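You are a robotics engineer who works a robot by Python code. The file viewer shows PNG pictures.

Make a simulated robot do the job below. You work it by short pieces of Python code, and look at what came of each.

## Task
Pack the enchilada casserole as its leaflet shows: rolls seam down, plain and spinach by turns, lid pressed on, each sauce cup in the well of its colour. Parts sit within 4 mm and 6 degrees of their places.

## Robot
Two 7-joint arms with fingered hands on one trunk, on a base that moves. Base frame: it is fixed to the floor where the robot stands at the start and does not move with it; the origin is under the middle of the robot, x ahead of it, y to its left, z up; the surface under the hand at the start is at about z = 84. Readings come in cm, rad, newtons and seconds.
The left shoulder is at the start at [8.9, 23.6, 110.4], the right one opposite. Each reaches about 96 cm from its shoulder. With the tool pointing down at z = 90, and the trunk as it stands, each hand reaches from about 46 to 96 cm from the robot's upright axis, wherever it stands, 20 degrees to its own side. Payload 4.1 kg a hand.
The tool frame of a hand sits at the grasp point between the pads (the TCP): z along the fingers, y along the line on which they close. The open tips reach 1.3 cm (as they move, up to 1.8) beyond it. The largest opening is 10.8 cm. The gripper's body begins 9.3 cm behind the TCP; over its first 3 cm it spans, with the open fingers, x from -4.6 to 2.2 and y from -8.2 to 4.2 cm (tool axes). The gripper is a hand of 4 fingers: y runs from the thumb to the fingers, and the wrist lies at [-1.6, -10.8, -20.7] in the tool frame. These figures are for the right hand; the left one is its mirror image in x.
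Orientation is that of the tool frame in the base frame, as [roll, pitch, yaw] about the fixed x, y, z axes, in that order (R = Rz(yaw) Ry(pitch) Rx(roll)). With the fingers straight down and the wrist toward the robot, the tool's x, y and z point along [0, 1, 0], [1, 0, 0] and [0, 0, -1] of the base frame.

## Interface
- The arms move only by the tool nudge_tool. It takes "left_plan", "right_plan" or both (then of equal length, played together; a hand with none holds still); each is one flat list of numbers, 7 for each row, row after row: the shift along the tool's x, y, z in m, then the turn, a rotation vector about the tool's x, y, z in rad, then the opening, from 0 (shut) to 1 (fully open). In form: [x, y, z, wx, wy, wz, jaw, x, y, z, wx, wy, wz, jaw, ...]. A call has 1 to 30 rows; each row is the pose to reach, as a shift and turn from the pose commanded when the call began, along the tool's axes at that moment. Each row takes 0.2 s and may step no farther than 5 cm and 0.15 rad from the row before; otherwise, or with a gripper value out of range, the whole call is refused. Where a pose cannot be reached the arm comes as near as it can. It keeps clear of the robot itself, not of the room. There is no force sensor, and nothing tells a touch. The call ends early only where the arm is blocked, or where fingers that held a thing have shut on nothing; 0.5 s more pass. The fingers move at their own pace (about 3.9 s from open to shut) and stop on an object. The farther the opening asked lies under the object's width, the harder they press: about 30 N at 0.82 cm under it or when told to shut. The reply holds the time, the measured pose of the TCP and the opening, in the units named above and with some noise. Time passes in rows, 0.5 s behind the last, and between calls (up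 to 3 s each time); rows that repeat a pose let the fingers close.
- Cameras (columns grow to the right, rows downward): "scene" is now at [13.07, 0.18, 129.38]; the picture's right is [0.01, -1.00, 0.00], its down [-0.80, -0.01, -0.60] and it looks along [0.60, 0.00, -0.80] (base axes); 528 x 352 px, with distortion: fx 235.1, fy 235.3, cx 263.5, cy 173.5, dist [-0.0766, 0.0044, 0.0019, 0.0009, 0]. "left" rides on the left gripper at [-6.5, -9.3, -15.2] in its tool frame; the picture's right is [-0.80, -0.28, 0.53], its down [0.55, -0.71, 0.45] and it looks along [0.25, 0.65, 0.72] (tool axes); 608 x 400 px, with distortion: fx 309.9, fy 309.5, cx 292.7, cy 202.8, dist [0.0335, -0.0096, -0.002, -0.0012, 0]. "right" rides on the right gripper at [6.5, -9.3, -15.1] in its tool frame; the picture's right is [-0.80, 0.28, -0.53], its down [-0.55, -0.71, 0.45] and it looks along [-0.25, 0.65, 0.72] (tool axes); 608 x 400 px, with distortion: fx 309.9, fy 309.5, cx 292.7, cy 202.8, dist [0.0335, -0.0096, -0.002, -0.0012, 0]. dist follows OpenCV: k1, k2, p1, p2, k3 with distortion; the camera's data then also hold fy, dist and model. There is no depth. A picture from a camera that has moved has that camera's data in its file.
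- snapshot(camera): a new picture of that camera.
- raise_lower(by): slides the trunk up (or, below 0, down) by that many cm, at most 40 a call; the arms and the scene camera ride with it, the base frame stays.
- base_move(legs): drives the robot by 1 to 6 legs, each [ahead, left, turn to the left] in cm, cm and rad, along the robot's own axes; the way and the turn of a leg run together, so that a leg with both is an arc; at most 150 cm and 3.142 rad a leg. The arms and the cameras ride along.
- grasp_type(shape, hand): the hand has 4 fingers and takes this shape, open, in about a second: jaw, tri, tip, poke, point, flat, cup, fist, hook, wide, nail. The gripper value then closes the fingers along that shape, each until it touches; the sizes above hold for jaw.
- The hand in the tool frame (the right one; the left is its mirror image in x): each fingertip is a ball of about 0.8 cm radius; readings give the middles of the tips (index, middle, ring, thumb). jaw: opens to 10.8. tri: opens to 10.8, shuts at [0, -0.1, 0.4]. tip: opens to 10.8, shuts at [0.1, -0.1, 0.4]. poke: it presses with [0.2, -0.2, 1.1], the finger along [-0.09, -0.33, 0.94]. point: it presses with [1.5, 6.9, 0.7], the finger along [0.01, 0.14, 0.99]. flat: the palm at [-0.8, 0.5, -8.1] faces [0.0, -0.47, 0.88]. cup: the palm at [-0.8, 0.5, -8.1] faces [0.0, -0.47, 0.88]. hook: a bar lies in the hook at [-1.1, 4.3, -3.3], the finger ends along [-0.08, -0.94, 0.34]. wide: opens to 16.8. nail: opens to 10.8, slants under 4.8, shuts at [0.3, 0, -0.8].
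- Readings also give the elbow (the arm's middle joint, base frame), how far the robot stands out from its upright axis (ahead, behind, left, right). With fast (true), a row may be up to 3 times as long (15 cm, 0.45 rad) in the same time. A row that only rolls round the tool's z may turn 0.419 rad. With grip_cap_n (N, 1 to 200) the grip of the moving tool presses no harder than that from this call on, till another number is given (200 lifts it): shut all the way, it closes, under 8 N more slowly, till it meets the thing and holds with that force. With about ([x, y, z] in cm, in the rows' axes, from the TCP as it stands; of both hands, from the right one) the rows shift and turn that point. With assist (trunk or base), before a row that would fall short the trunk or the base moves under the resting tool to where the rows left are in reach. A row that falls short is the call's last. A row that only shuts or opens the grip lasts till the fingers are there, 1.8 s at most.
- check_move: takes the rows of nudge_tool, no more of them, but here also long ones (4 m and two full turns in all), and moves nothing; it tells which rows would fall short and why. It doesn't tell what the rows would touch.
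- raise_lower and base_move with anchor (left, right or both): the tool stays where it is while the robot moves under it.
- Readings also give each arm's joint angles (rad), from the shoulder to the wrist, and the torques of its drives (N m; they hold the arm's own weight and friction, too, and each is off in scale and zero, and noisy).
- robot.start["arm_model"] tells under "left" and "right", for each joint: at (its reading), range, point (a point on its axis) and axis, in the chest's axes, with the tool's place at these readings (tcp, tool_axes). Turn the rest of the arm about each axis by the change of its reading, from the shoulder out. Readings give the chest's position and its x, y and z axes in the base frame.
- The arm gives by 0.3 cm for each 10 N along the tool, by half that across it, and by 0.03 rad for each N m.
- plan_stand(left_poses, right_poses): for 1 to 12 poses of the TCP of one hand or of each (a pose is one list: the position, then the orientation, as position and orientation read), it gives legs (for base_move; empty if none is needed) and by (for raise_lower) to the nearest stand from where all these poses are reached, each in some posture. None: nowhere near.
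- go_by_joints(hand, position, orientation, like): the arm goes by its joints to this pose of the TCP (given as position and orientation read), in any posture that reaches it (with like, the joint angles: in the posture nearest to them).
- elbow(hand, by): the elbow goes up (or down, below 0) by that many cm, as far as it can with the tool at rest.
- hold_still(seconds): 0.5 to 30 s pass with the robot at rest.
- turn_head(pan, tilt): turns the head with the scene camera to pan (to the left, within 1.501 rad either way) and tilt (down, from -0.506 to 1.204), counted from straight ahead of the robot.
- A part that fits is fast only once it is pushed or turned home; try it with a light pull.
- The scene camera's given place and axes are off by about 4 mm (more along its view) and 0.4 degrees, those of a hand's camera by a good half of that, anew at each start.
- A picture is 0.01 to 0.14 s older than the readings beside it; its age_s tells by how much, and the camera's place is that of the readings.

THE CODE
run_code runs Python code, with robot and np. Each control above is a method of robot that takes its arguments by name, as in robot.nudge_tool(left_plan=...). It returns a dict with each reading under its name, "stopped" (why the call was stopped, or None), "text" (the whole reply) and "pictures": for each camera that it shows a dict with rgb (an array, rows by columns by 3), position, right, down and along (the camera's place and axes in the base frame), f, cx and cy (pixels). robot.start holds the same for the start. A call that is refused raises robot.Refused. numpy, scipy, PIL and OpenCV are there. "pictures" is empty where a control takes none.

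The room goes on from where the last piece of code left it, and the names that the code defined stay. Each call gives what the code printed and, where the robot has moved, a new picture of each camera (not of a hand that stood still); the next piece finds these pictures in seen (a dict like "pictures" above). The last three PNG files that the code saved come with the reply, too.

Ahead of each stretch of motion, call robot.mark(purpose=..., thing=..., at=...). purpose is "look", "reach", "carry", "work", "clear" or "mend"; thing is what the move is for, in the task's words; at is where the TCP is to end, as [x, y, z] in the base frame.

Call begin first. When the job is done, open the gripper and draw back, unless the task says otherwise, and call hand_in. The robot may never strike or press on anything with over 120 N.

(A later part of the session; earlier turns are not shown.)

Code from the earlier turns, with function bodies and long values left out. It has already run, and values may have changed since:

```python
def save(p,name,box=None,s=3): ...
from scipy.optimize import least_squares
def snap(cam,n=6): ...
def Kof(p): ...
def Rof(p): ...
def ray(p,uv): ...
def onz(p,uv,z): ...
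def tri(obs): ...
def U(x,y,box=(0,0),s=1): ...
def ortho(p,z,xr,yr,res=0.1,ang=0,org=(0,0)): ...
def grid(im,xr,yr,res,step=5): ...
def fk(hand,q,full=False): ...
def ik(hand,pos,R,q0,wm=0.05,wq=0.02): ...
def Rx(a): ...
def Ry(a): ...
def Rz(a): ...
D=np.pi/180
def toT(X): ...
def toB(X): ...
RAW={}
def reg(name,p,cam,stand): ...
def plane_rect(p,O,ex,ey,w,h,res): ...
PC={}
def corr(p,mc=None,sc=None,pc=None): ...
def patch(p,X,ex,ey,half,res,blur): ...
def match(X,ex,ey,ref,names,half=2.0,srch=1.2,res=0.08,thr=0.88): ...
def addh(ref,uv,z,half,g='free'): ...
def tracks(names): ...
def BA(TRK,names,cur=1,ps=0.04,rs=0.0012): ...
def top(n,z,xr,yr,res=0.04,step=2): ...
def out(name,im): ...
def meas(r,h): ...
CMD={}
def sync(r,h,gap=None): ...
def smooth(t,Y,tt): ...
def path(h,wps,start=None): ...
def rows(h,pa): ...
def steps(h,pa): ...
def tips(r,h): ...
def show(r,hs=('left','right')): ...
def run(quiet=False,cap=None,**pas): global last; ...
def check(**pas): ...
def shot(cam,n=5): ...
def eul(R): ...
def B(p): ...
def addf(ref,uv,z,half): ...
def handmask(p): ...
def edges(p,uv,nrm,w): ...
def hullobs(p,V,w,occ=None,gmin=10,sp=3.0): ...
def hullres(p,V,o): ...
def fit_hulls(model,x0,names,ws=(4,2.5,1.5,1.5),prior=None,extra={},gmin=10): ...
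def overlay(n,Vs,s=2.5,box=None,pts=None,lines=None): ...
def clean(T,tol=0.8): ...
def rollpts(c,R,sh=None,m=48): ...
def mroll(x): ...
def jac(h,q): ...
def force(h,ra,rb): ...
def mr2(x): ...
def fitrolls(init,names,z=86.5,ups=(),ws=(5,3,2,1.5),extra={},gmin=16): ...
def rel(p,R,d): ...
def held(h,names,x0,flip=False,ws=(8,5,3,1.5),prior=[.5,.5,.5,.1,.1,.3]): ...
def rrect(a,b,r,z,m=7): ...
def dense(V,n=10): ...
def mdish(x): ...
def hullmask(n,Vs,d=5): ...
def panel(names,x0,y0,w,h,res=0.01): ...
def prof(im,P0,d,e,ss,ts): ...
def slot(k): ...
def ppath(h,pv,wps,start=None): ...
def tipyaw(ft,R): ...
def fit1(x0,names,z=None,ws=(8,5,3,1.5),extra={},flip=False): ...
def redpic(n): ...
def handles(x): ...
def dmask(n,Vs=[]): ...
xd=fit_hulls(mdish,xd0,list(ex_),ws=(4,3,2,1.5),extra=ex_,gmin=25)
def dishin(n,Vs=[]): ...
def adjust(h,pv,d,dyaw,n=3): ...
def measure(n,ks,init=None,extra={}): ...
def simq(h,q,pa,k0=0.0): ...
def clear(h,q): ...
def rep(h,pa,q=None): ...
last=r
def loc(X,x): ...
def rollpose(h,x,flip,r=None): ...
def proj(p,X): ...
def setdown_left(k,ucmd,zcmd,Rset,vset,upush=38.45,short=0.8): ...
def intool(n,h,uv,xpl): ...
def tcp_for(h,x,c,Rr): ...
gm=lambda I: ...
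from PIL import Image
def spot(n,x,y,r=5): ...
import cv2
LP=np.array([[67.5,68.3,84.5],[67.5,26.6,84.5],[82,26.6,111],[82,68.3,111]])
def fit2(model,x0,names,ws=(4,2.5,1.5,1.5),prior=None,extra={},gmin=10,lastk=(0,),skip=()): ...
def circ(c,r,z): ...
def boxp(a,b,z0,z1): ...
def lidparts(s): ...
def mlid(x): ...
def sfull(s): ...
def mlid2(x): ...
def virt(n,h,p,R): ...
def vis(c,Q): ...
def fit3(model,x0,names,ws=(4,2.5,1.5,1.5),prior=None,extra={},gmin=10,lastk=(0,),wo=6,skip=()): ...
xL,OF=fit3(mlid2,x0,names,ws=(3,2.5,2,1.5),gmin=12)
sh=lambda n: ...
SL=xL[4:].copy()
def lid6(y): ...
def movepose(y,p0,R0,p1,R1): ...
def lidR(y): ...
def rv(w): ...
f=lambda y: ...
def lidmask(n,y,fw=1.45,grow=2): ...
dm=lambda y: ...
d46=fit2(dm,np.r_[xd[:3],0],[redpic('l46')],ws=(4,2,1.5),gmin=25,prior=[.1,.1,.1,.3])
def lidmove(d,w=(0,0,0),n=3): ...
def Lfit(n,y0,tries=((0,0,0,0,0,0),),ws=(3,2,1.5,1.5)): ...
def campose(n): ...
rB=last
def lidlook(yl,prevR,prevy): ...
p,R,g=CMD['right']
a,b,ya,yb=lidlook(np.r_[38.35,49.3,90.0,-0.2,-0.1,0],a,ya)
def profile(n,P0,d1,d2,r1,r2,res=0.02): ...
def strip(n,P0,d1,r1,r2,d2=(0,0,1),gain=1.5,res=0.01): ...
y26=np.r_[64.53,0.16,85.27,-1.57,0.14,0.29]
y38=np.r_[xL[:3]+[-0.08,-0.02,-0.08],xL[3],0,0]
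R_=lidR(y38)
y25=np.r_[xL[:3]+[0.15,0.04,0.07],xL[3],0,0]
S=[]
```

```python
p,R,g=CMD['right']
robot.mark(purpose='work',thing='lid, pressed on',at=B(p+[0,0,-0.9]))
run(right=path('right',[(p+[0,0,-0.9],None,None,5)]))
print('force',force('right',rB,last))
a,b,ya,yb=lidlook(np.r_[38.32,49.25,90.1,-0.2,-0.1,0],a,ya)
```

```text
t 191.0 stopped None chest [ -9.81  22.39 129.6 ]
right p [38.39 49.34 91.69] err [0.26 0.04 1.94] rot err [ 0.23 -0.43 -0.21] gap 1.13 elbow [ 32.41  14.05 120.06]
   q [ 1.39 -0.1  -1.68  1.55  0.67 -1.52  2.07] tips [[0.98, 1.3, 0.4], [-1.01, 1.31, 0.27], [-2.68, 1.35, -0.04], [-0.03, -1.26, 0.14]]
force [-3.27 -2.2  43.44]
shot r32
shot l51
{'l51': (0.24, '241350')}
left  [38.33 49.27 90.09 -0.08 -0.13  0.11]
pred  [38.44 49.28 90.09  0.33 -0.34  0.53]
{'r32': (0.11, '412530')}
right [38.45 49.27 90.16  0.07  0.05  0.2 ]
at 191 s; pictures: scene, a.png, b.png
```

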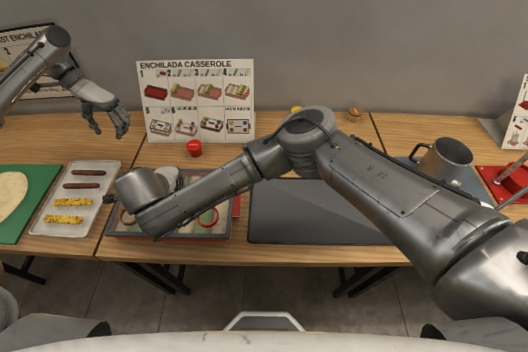

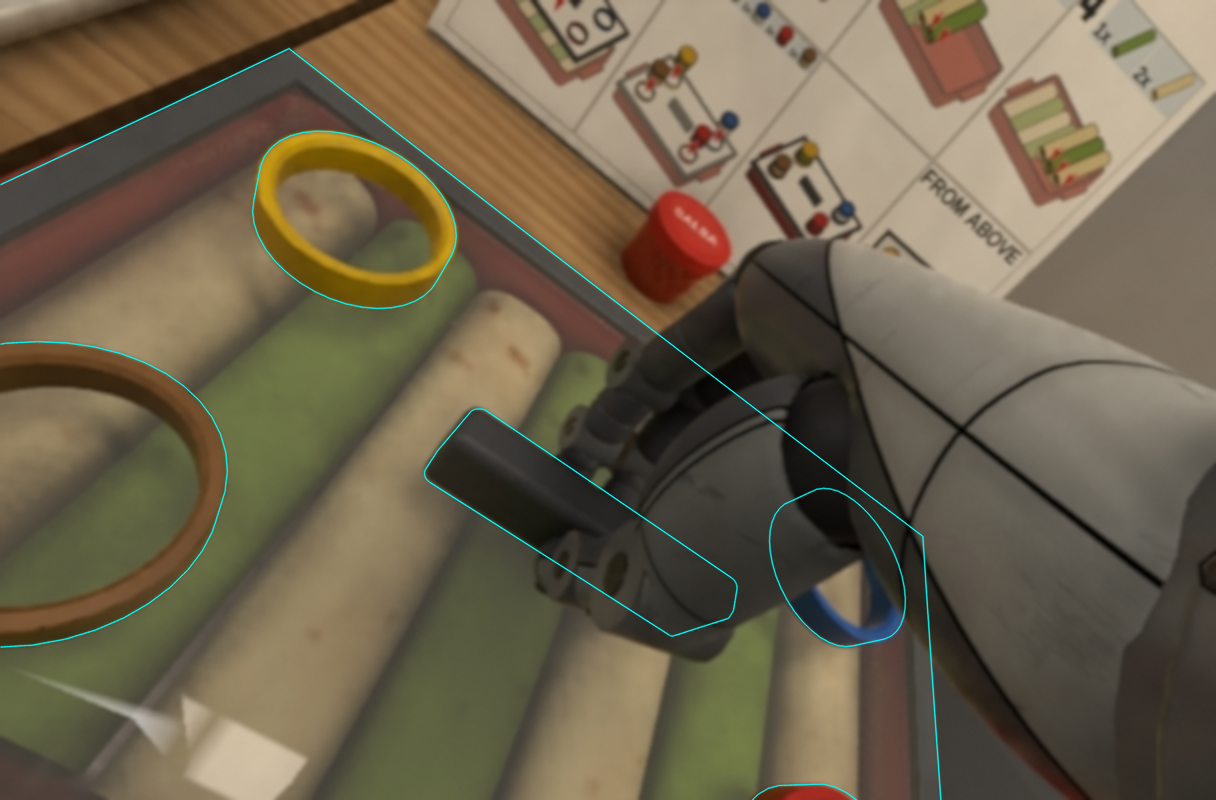

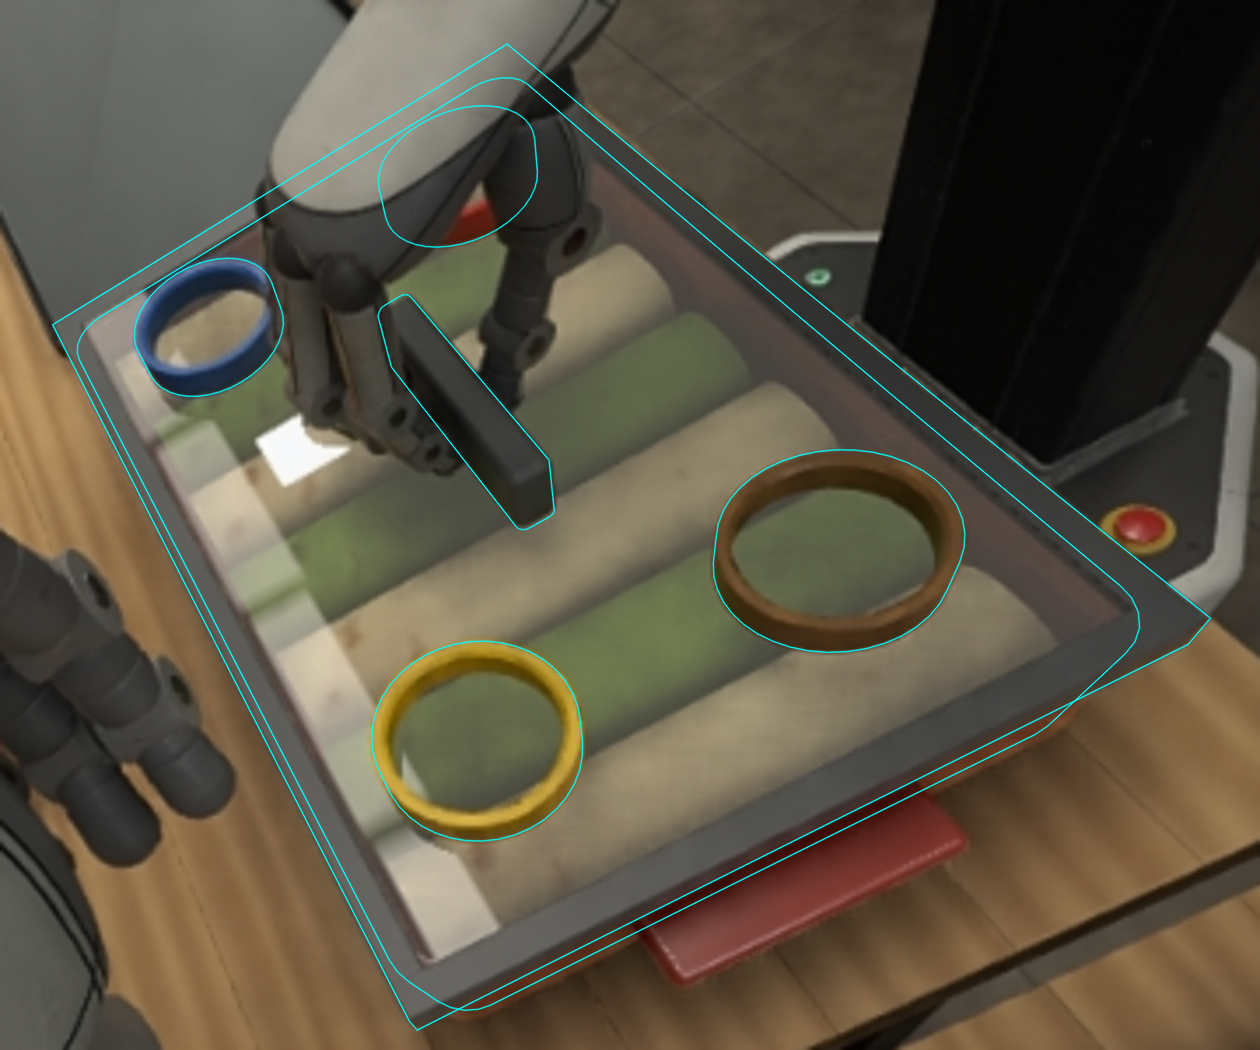

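```python
def hp(n):
    I=np.log(RAW[n]['rgb'].astype(np.float32).mean(2)+8); return cv2.GaussianBlur(I,(0,0),0.7)-cv2.GaussianBlur(I,(0,0),4)
def match(n0,n1,q,r=7,s=5,g=(0,0)):
    A,Bq=hp(n0),hp(n1); x,y=int(round(q[0])),int(round(q[1])); k=4; x1,y1=x+g[0],y+g[1]
    T_=cv2.resize(A[y-r:y+r+1,x-r:x+r+1],None,fx=k,fy=k,interpolation=cv2.INTER_CUBIC); S_=cv2.resize(Bq[y1-r-s:y1+r+s+1,x1-r-s:x1+r+s+1],None,fx=k,fy=k,interpolation=cv2.INTER_CUBIC)
    M=cv2.matchTemplate(S_,T_,cv2.TM_CCOEFF_NORMED); j,i=np.unravel_index(M.argmax(),M.shape); i=min(max(i,1),M.shape[1]-2); j=min(max(j,1),M.shape[0]-2)
    pk=lambda a,b,c:(a-c)/(2*(a-2*b+c)+1e-12)
    return np.array([(i+pk(*M[j,i-1:i+2]))/k-s,(j+pk(*M[j-1:j+2,i]))/k-s])+g,M.max()
FE={'dishH1':(436,276),'dishH2':(514,238),'spot3':(341,180),'spot3b':(435,134),'rollend':(462,110),'rollend2':(440,90),'gravy':(100,62),'leaflet':(60,135),'leaf2':(180,345),'egg':(548,384),'tray':(256,97),'estop':(566,151)}
for n0,n1 in (('l49','l50'),('l50','l51')):
    print(n0,n1,{k:(match(n0,n1,q)[0].round(2).tolist()) for k,q in FE.items()})
    print('   lid',{k:(match(n0,n1,q)[0].round(2).tolist()) for k,q in {'FL':(359,290),'NL':(583,175),'FR':(256,92),'handle':(392,146),'blue':(285,107)}.items()})
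for n0,n1 in (('r30','r31'),('r31','r32')):
    print(n0,n1,{k:(match(n0,n1,q)[0].round(2).tolist()) for k,q in {'spot3':(257,178),'spot1':(153,102),'spot3b':(156,317),'r3end':(243,150),'salsa':(345,110),'LIDcorner':(145,25),'LIDyel':(133,76),'LIDyel2':(215,146),'LIDhandle':(214,237),'LIDbrown':(110,235)}.items()})
```

```text
l49 l50 {'dishH1': [-0.3, 0.94], 'dishH2': [-0.69, 1.09], 'spot3': [-0.03, 0.66], 'spot3b': [-0.29, 0.67], 'rollend': [-0.22, 0.94], 'rollend2': [-0.13, 0.78], 'gravy': [-0.14, 0.56], 'leaflet': [-0.05, 0.86], 'leaf2': [-0.06, 0.87], 'egg': [-0.48, 1.03], 'tray': [-0.24, 0.47], 'estop': [0.05, -0.07]}
   lid {'FL': [-0.0, 1.05], 'NL': [-0.55, 0.89], 'FR': [-0.21, 0.45], 'handle': [-0.29, 0.99], 'blue': [-0.07, 1.05]}
l50 l51 {'dishH1': [-0.24, 0.75], 'dishH2': [-0.02, 0.65], 'spot3': [0.27, 0.57], 'spot3b': [-0.11, 0.88], 'rollend': [-0.17, 0.71], 'rollend2': [-0.13, 0.68], 'gravy': [0.07, 0.35], 'leaflet': [0.09, 0.81], 'leaf2': [0.08, 0.77], 'egg': [-0.3, 0.95], 'tray': [-0.02, 0.71], 'estop': [0.1, -0.08]}
   lid {'FL': [0.03, 1.37], 'NL': [-0.43, 1.25], 'FR': [0.0, 0.76], 'handle': [-0.07, 1.44], 'blue': [0.03, 1.26]}
r30 r31 {'spot3': [0.11, -0.87], 'spot1': [-0.96, -0.74], 'spot3b': [0.74, 0.32], 'r3end': [-0.23, -0.88], 'salsa': [-0.72, -1.21], 'LIDcorner': [-1.45, -0.93], 'LIDyel': [-1.27, -1.28], 'LIDyel2': [-1.02, -0.76], 'LIDhandle': [0.43, -0.72], 'LIDbrown': [-0.08, 0.57]}
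r31 r32 {'spot3': [1.47, -0.01], 'spot1': [1.49, 0.02], 'spot3b': [1.21, -0.29], 'r3end': [1.19, 0.22], 'salsa': [0.81, 1.02], 'LIDcorner': [1.93, 1.76], 'LIDyel': [1.56, 0.31], 'LIDyel2': [1.33, -0.18], 'LIDhandle': [0.78, -0.73], 'LIDbrown': [0.96, -0.56]}
at 191 s; pictures: none, as the robot has not moved
```

```python
c46=corr('l46')
def onleaf(c,q):
    o=c['position']; d=onz(c,q,0.)-o; nrm=np.cross(LP[1]-LP[0],LP[3]-LP[0]); return o+d*((LP[0]-o)@nrm)/(d@nrm)
FS=[((436,276),87.6),((514,238),87.6),((341,180),88.4),((435,134),88.5),((462,110),88.2),((440,90),88.2),((486,135),88.2),((100,62),88),((60,135),None),((30,140),None),((105,137),None),((180,345),None),((165,362),None),((230,380),None),((548,384),86),((256,97),85.3),((215,8),85.3),((378,243),88.4),((312,134),88.4)]
P3=np.array([onz(c46,q,z) if z else onleaf(c46,q) for q,z in FS])
def regpic(n,ref,FS,P3):
    mm=[match(ref,n,q,r=7 if min(q[1],400-q[1])>13 else 3,s=4) for q,z in FS]; uv=np.array([np.array(q)+m_[0] for (q,z),m_ in zip(FS,mm)]); ok=np.array([m_[1]>0.75 for m_ in mm])
    f=lambda pc:np.r_[(proj(corr(n,pc=pc),P3[ok])-uv[ok]).ravel(),pc[:3]*1.0,pc[3:]*60]
    s=least_squares(f,np.zeros(6),loss='soft_l1',f_scale=0.15); PC[n]=s.x; print(n,ok.sum(),'pc',s.x[:3],s.x[3:]/D,'res',np.median(abs(s.fun)).round(2))
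for n in ['l49','l50','l51']:
    regpic(n,'l46',FS,P3); print(fit2(lid6,np.r_[38.32,49.25,90.25,-0.2,-0.1,0],[n],ws=(3,2,1.5,1.5),gmin=10))
print('dish',d46,xd[6]+d46[3])
for n,y in (('r30',[38.24,49.23,90.25]),('r31',[38.34,49.26,90.34]),('r32',[38.45,49.27,90.16])):
    cc=corr(n); q0=spot(n,257,178,5); q1=spot(n,156,317,4); q2=spot(n,153,102,6)
    print(n,cc['position']-y,onz(cc,q0,88.42),onz(cc,q1,88.5),onz(cc,q2,88.42))
```

```text
l49 17 pc [-0.05  0.02 -0.01] [ 0.04  0.05 -0.04] res 0.04
{'l49': (0.23, '241350')}
[38.36 49.33 90.39 -0.23  0.01  0.01]
l50 17 pc [-0.06  0.08 -0.12] [-0.03  0.01  0.04] res 0.09
{'l50': (0.22, '241350')}
[38.37 49.34 90.36 -0.18 -0.11  0.08]
l51 16 pc [-0.11  0.07 -0.2 ] [0.08 0.02 0.06] res 0.11
{'l51': (0.24, '241350')}
[38.39 49.38 90.29 -0.17 -0.11  0.06]
dish [38.33 49.24 -0.18 -0.08] 89.41059275174483
r30 [-9.69  6.1  16.94] [45.37 53.54 88.42] [32.96 54.14 88.5 ] [45.5  62.82 88.42]
r31 [-9.77  6.12 16.77] [45.59 53.54 88.42] [33.08 54.16 88.5 ] [45.75 62.96 88.42]
r32 [-9.93  6.01 16.66] [45.61 53.54 88.42] [33.14 54.13 88.5 ] [45.74 62.87 88.42]
at 191 s; pictures: none, as the robot has not moved
```

```python
p,R,g=CMD['right']
robot.mark(purpose='work',thing='lid, pressed on',at=B(p+[0,0,-0.7]))
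run(right=path('right',[(p+[0,0,-0.7],None,None,4)]))
print('force',force('right',rB,last))
a,b,ya,yb=lidlook(np.r_[38.32,49.25,89.9,-0.2,-0.1,0],a,ya)
regpic(b,'l46',FS,P3); print(fit2(lid6,yb+[0,0,0.2,0,0,0],[b],ws=(3,2,1.5,1.5),gmin=10))
```

```text
t 192.3 stopped None chest [ -9.94  22.17 129.81]
right p [38.43 49.38 91.37] err [0.3  0.09 2.32] rot err [ 0.41 -0.65 -0.22] gap 1.28 elbow [ 32.25  13.89 119.76]
   q [ 1.38 -0.11 -1.68  1.53  0.66 -1.51  2.07] tips [[1.0, 1.17, 0.28], [-0.94, 1.19, 0.25], [-2.76, 1.27, -0.07], [-0.03, -1.26, 0.14]]
force [-4.61 -5.26 58.51]
shot r33
shot l52
{'l52': (0.25, '241350')}
left  [38.29 49.28 90.17 -0.28 -0.15 -0.02]
pred  [38.41 49.28 89.96 -0.05 -0.23  0.48]
{'r33': (0.11, '412530')}
right [38.35 49.25 90.19 -0.04  0.02  0.28]
l52 16 pc [-0.09  0.05 -0.15] [-0.06  0.03 -0.13] res 0.08
{'l52': (0.24, '241350')}
[38.39 49.38 90.28 -0.17 -0.07  0.03]
at 192 s; pictures: scene, a.png, b.png
```

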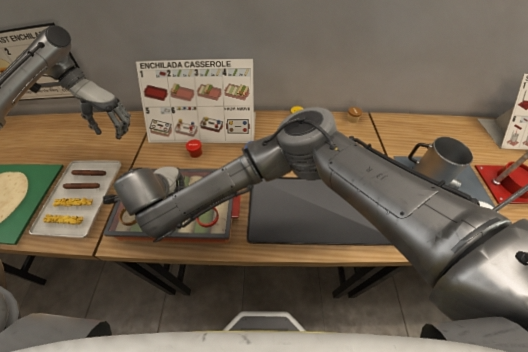

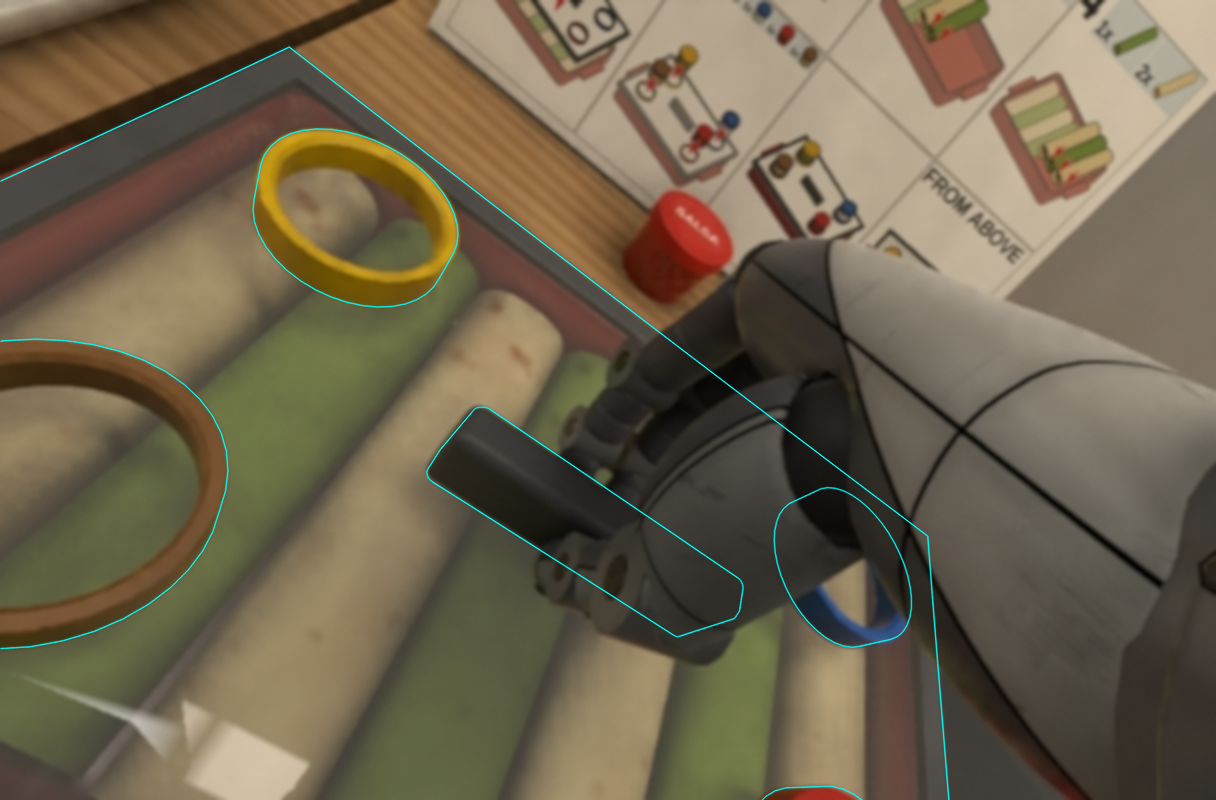

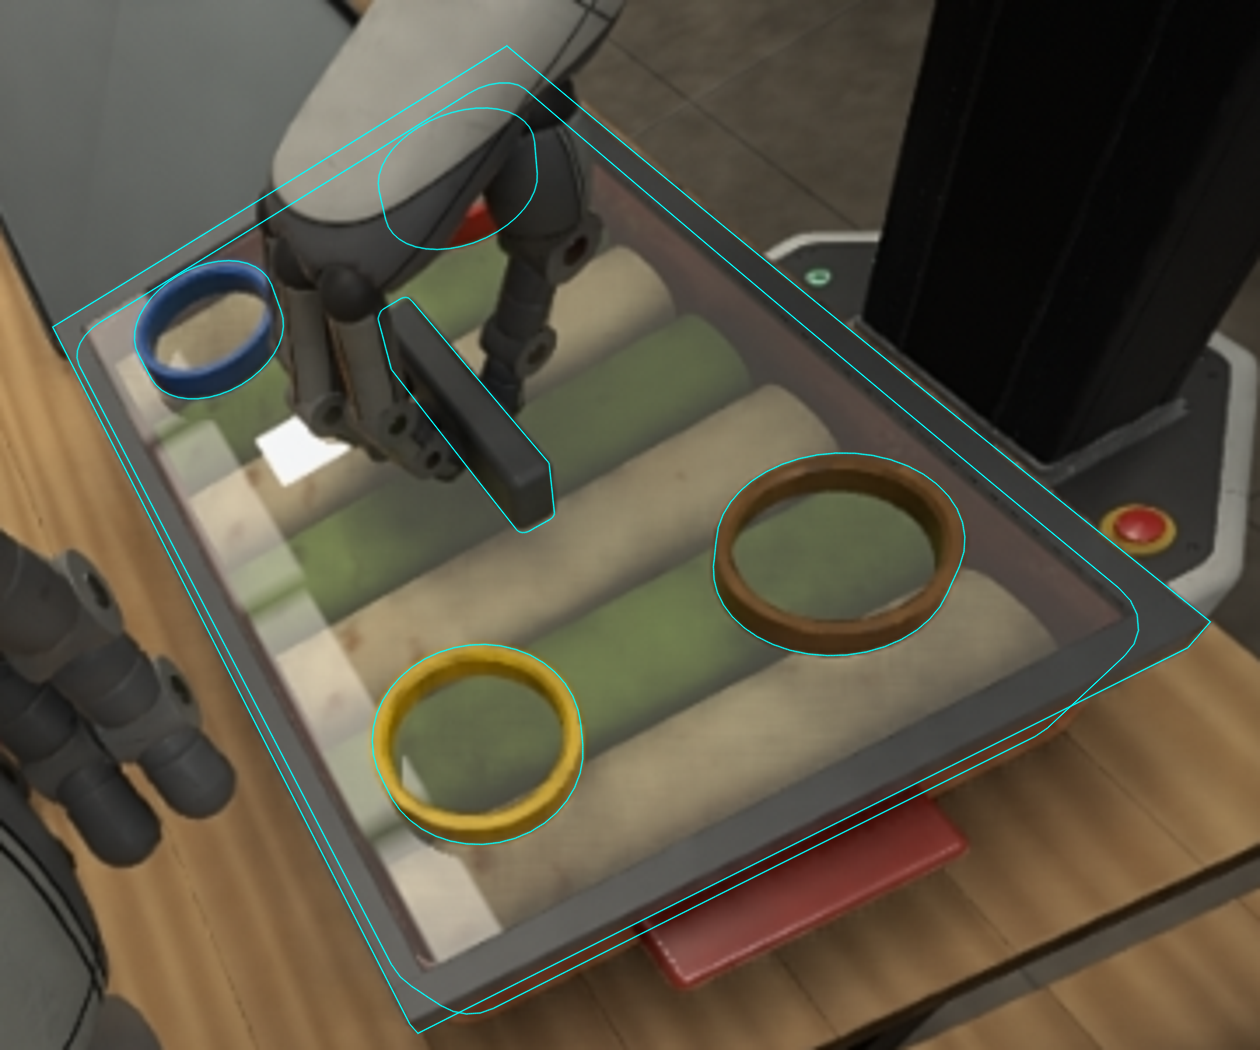

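```python
p,R,g=CMD['right']
robot.mark(purpose='work',thing='lid, tried with a light pull',at=B([p[0],p[1],91.75]))
run(right=path('right',[([p[0],p[1],91.75],None,None,7)]))
print('force',force('right',rB,last))
a,b,ya,yb=lidlook(np.r_[38.35,49.3,90.35,-0.2,-0.1,0],a,ya)
regpic(b,'l46',FS,P3); print(fit2(lid6,yb,[b],ws=(3,2,1.5,1.5),gmin=10))
print({k:(match('l49',b,q)[0].round(2).tolist()) for k,q in FE.items()})
```

```text
t 194.2 stopped None chest [ -9.31  22.54 129.55]
right p [38.29 49.38 91.74] err [ 0.16  0.09 -0.01] rot err [-0.02  0.08 -0.26] gap 1.06 elbow [ 32.59  13.64 120.23]
   q [ 1.4  -0.1  -1.68  1.57  0.68 -1.53  2.08] tips [[1.01, 1.32, 0.41], [-0.89, 1.34, 0.31], [-2.74, 1.32, -0.2], [-0.03, -1.26, 0.14]]
force [-0.59  2.64  0.43]
shot r34
shot l53
{'l53': (0.21, '241350')}
left  [38.24 49.29 90.23 -0.16 -0.13 -0.03]
pred  [38.23 49.03 90.49 -0.17  0.92 -0.23]
{'r34': (0.11, '412530')}
right [38.3  49.08 90.2  -0.04  0.18  0.21]
l53 17 pc [-0.12  0.05 -0.07] [-0.1   0.02  0.03] res 0.09
{'l53': (0.21, '241350')}
[38.38 49.38 90.26 -0.15 -0.18  0.07]
{'dishH1': [0.08, -0.31], 'dishH2': [-0.29, -0.09], 'spot3': [0.17, 0.14], 'spot3b': [0.16, 0.08], 'rollend': [-0.06, 0.37], 'rollend2': [0.1, 0.29], 'gravy': [0.48, 0.25], 'leaflet': [0.82, 0.29], 'leaf2': [0.77, -0.31], 'egg': [-0.26, -0.68], 'tray': [0.25, 0.19], 'estop': [-0.17, 0.18]}
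at 194 s; pictures: scene, left, a.png, b.png
```

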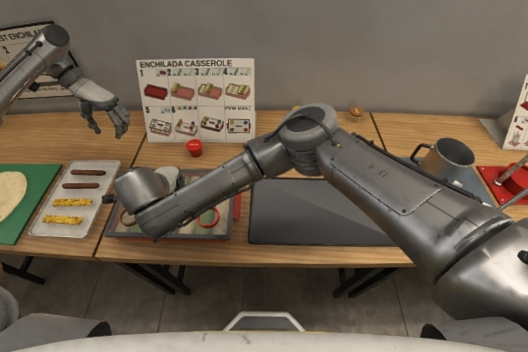

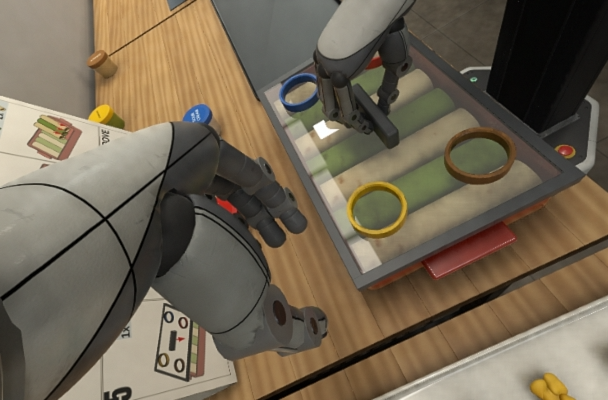

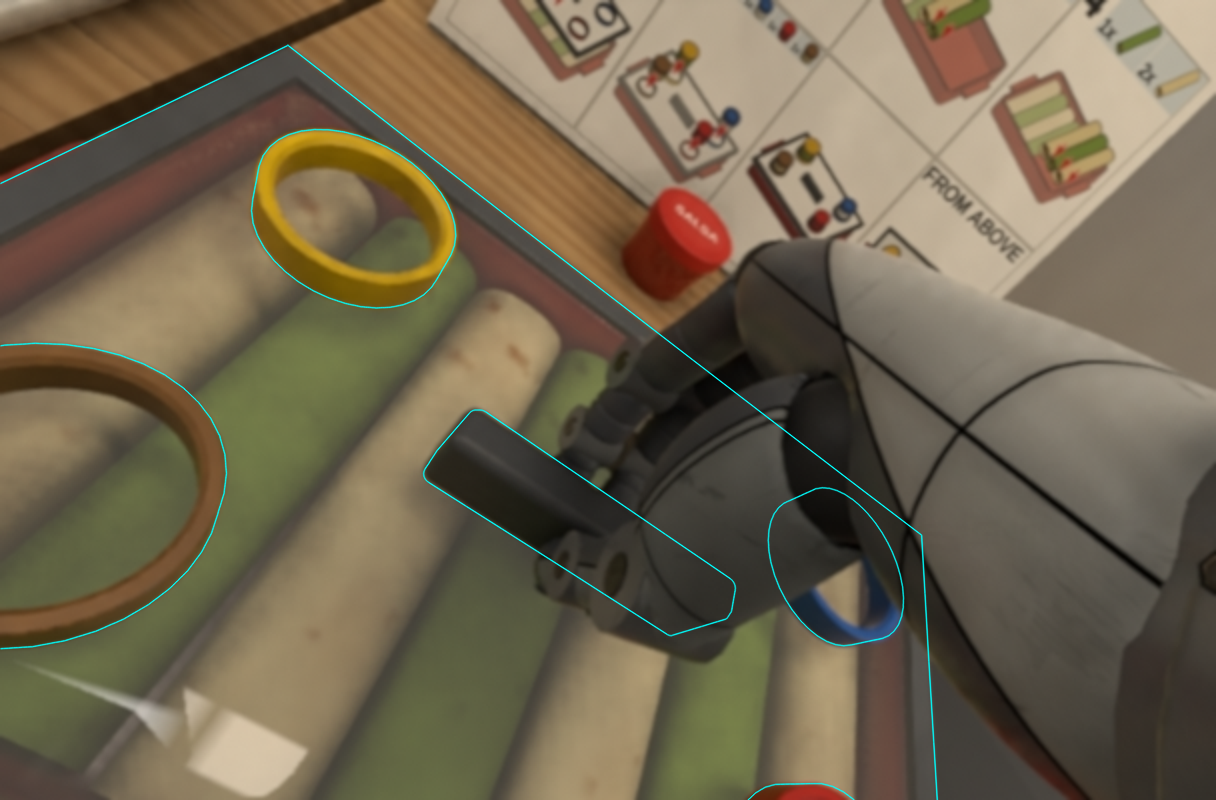

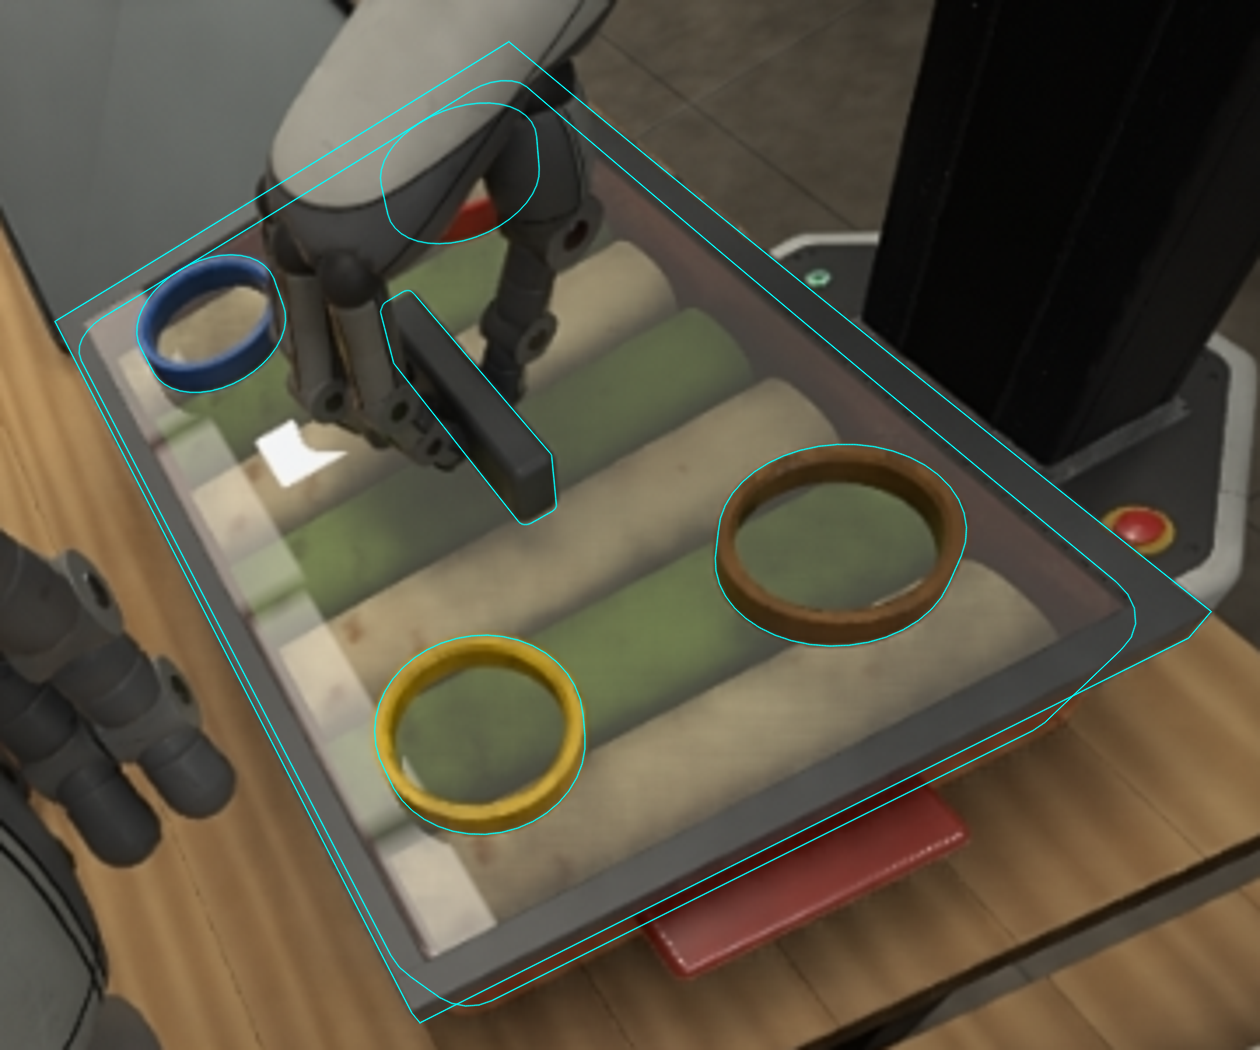

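```python
p,R,g=CMD['right']
run(right=path('right',[([p[0],p[1],92.08],None,None,3)]))
print('force',force('right',rB,last))
a,b,ya,yb=lidlook(np.r_[38.35,49.3,90.35,-0.2,-0.1,0],a,ya)
regpic(b,'l46',FS[7:17],P3[7:17]); print(fit2(lid6,yb,[b],ws=(3,2,1.5,1.5),gmin=10))
print({k:(match('l53',b,q)[0].round(2).tolist()) for k,q in FE.items()})
print('   lid',{k:(match('l53',b,q)[0].round(2).tolist()) for k,q in {'FL':(359,290),'NL':(583,175),'FR':(256,92),'handle':(392,146),'blue':(285,107)}.items()})
print({k:(match('r34',a,q)[0].round(2).tolist()) for k,q in {'spot3':(257,178),'spot1':(153,102),'spot3b':(156,317),'r3end':(243,150),'salsa':(345,110),'LIDcorner':(145,25),'LIDyel':(133,76),'LIDyel2':(215,146),'LIDhandle':(214,237),'LIDbrown':(110,235)}.items()})
```

```text
t 195.3 stopped None chest [ -9.24  22.66 129.51]
right p [38.28 49.43 91.78] err [ 0.15  0.14 -0.3 ] rot err [-0.03  0.13  0.14] gap 1.2 elbow [ 32.55  13.58 120.21]
   q [ 1.4  -0.09 -1.68  1.58  0.68 -1.53  2.07] tips [[0.23, 1.32, 0.32], [-0.99, 1.3, 0.37], [-2.74, 1.32, -0.2], [0.09, -1.33, 0.27]]
force [ 1.18  7.6  -6.73]
shot r35
shot l54
{'l54': (0.23, '241350')}
left  [38.24 49.21 90.3  -0.12 -0.18 -0.12]
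pred  [38.37 49.24 90.19  0.47  0.27  0.31]
{'r35': (0.13, '412530')}
right [38.39 49.19 90.15 -0.01  0.14  0.31]
l54 10 pc [-0.05  0.11  0.  ] [-0.16  0.01  0.07] res 0.07
{'l54': (0.23, '241350')}
[38.38 49.35 90.19 -0.13 -0.26  0.03]
{'dishH1': [0.17, -0.47], 'dishH2': [0.54, -0.72], 'spot3': [-0.07, -0.48], 'spot3b': [0.25, -0.5], 'rollend': [0.18, -0.57], 'rollend2': [0.03, -0.67], 'gravy': [0.05, -0.41], 'leaflet': [-0.2, -0.62], 'leaf2': [-0.33, -0.39], 'egg': [0.53, -0.24], 'tray': [0.06, -0.36], 'estop': [0.06, 0.02]}
   lid {'FL': [0.09, -0.49], 'NL': [0.33, -0.65], 'FR': [0.06, -0.37], 'handle': [0.08, -0.55], 'blue': [-0.23, -0.73]}
{'spot3': [1.44, 0.77], 'spot1': [2.49, 0.43], 'spot3b': [0.67, -0.73], 'r3end': [1.47, 0.56], 'salsa': [1.59, 0.99], 'LIDcorner': [3.37, 0.8], 'LIDyel': [2.32, 1.07], 'LIDyel2': [1.23, 0.79], 'LIDhandle': [0.92, -0.04], 'LIDbrown': [1.64, -0.94]}
at 195 s; pictures: scene, a.png, b.png
```

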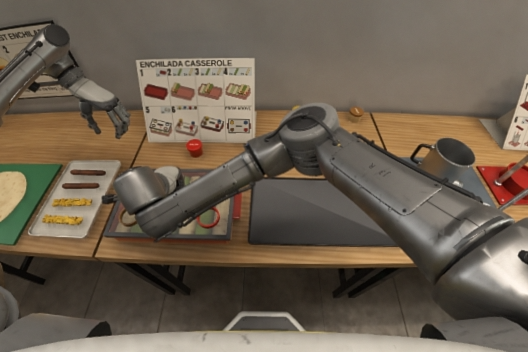

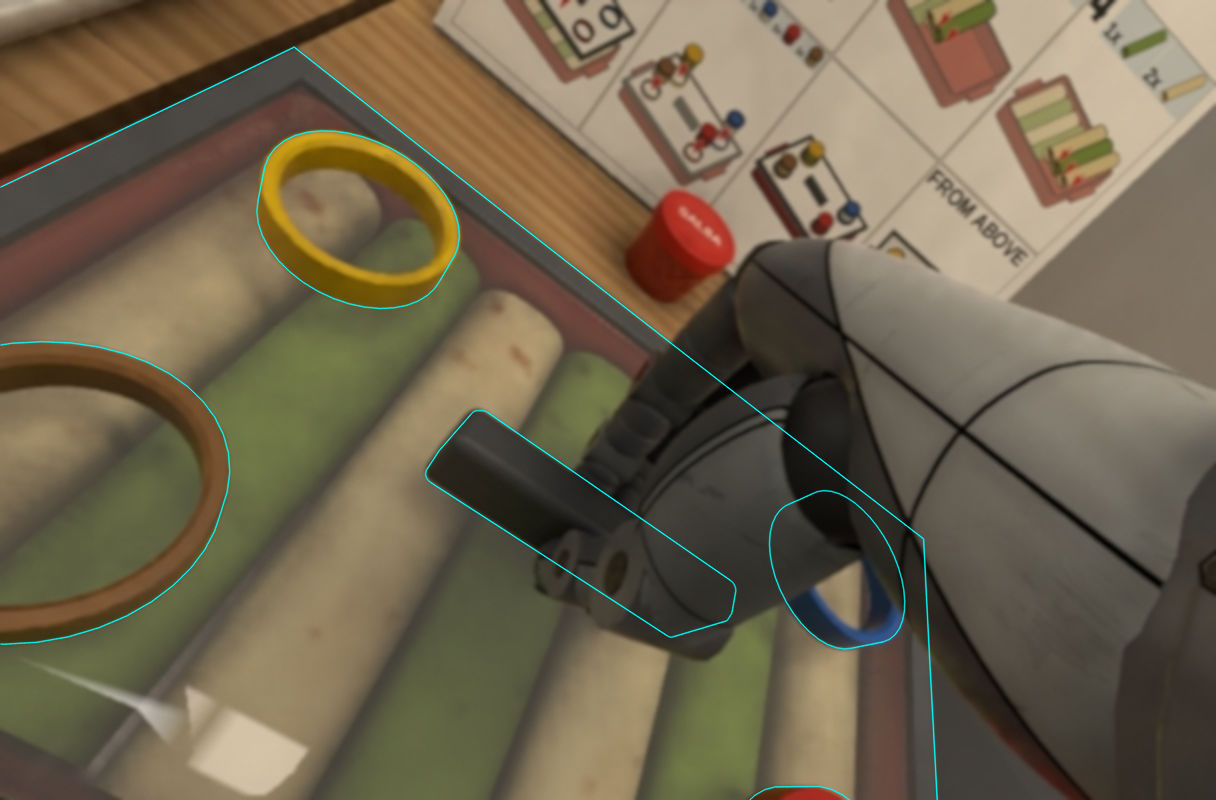

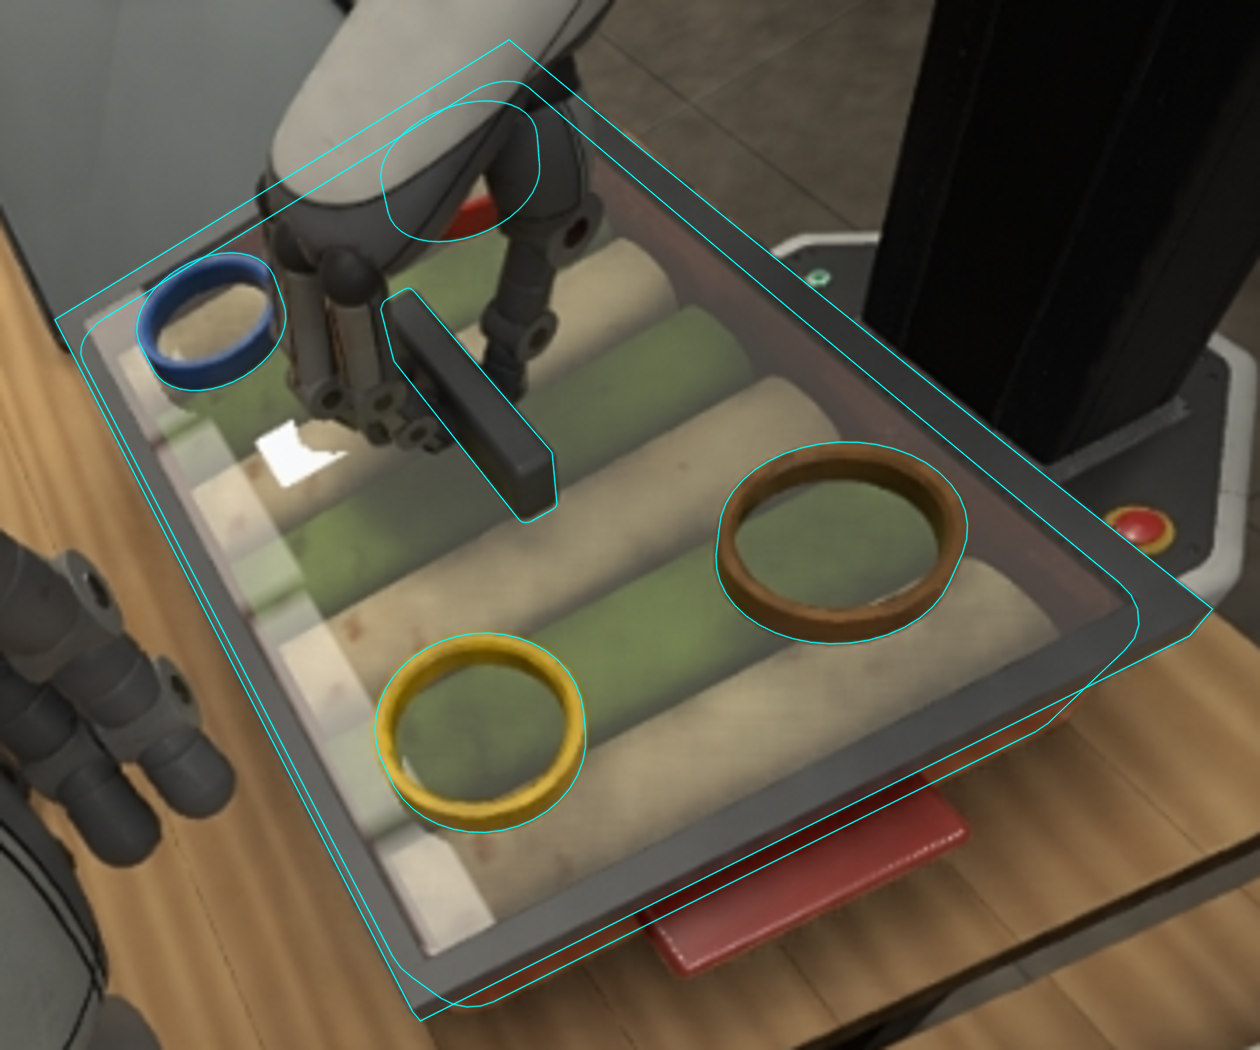

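```python
def enh(n,box,s,lo=0,hi=160):
    im=np.array(Image.fromarray(RAW[n]['rgb']).crop(box).resize((int((box[2]-box[0])*s),int((box[3]-box[1])*s)),Image.LANCZOS)).astype(float)
    return np.clip((im-lo)/(hi-lo)*255,0,255).astype(np.uint8)
out('a.png',np.concatenate([enh('r26',(80,10,230,100),5,40,150),enh('r35',(90,10,240,100),5,30,130)],1))
out('b.png',np.concatenate([enh('l46',(160,0,235,45),10,30,170),enh('l45',(135,35,210,80),10,30,170)],1))
# which pictures show the finished-dish panel best
c0=corr('l0'); PF=onleaf(c0,(443,107)); print(PF); res=[]
for n in RAW:
    if n.endswith('R'): continue
    c=corr(n); z=(PF-c['position'])@c['along']; uv=proj(c,PF[None])[0]
    if z>5 and 20<uv[0]<588 and 20<uv[1]<385 and n[0]!='s' and not handmask(c)[int(uv[1]),int(uv[0])]: res.append((round(float(z)),n,uv.round().tolist()))
print(sorted(res))
```

```text
[71.04 42.18 90.98]
[(33, 'r0', [30.0, 63.0]), (36, 'l45', [133.0, 382.0]), (40, 'r1', [35.0, 123.0]), (42, 'r30', [407.0, 97.0]), (42, 'r31', [405.0, 97.0]), (42, 'r32', [406.0, 99.0]), (42, 'r33', [407.0, 98.0]), (42, 'r34', [406.0, 95.0]), (42, 'r35', [409.0, 97.0]), (43, 'r29', [400.0, 101.0]), (44, 'r28', [387.0, 102.0]), (45, 'r12', [543.0, 153.0]), (46, 'l0', [443.0, 107.0]), (53, 'l1', [454.0, 146.0]), (54, 'l2', [429.0, 163.0]), (57, 'r22', [532.0, 106.0]), (62, 'r21', [494.0, 129.0])]
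at 195 s; pictures: a.png, b.png
```

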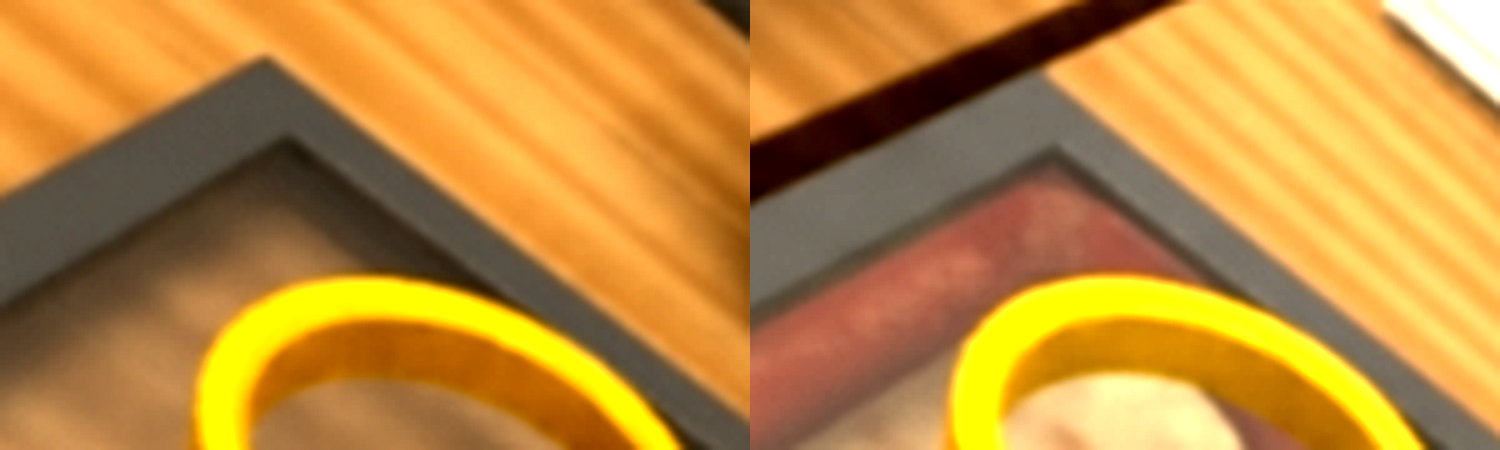

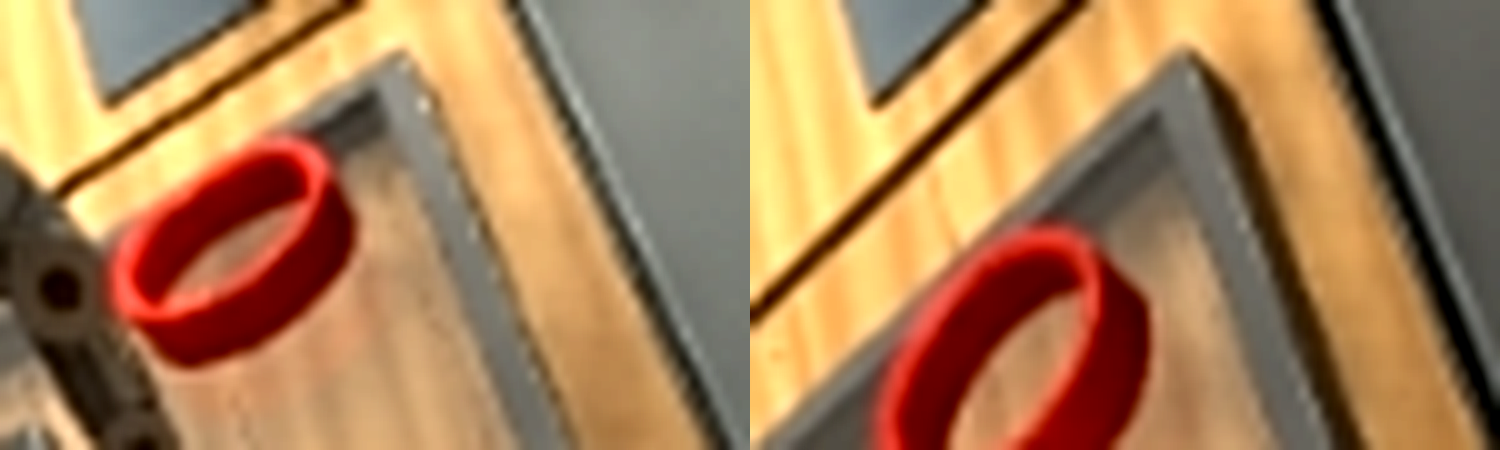

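```python
e1=(LP[1]-LP[0])/np.linalg.norm(LP[1]-LP[0]); e2=(LP[3]-LP[0])/np.linalg.norm(LP[3]-LP[0])
def leaf(n,r1,r2,res=0.015): return profile(n,LP[0],e1,e2,r1,r2,res)[0]
print((PF-LP[0])@e1,(PF-LP[0])@e2)
ims=[leaf(n,(20.5,31.5),(3,12)) for n in ('l0','l45','l1','r0')]
out('a.png',np.clip(np.concatenate([np.concatenate(ims[:2],1),np.concatenate(ims[2:],1)])*1.4,0,255).astype(np.uint8))
out('b.png',np.clip(leaf('l0',(-1,43),(-1,31),0.03)*1.4,0,255).astype(np.uint8))
```

```text
26.122968166750454 7.383069737378275
at 195 s; pictures: a.png, b.png
```

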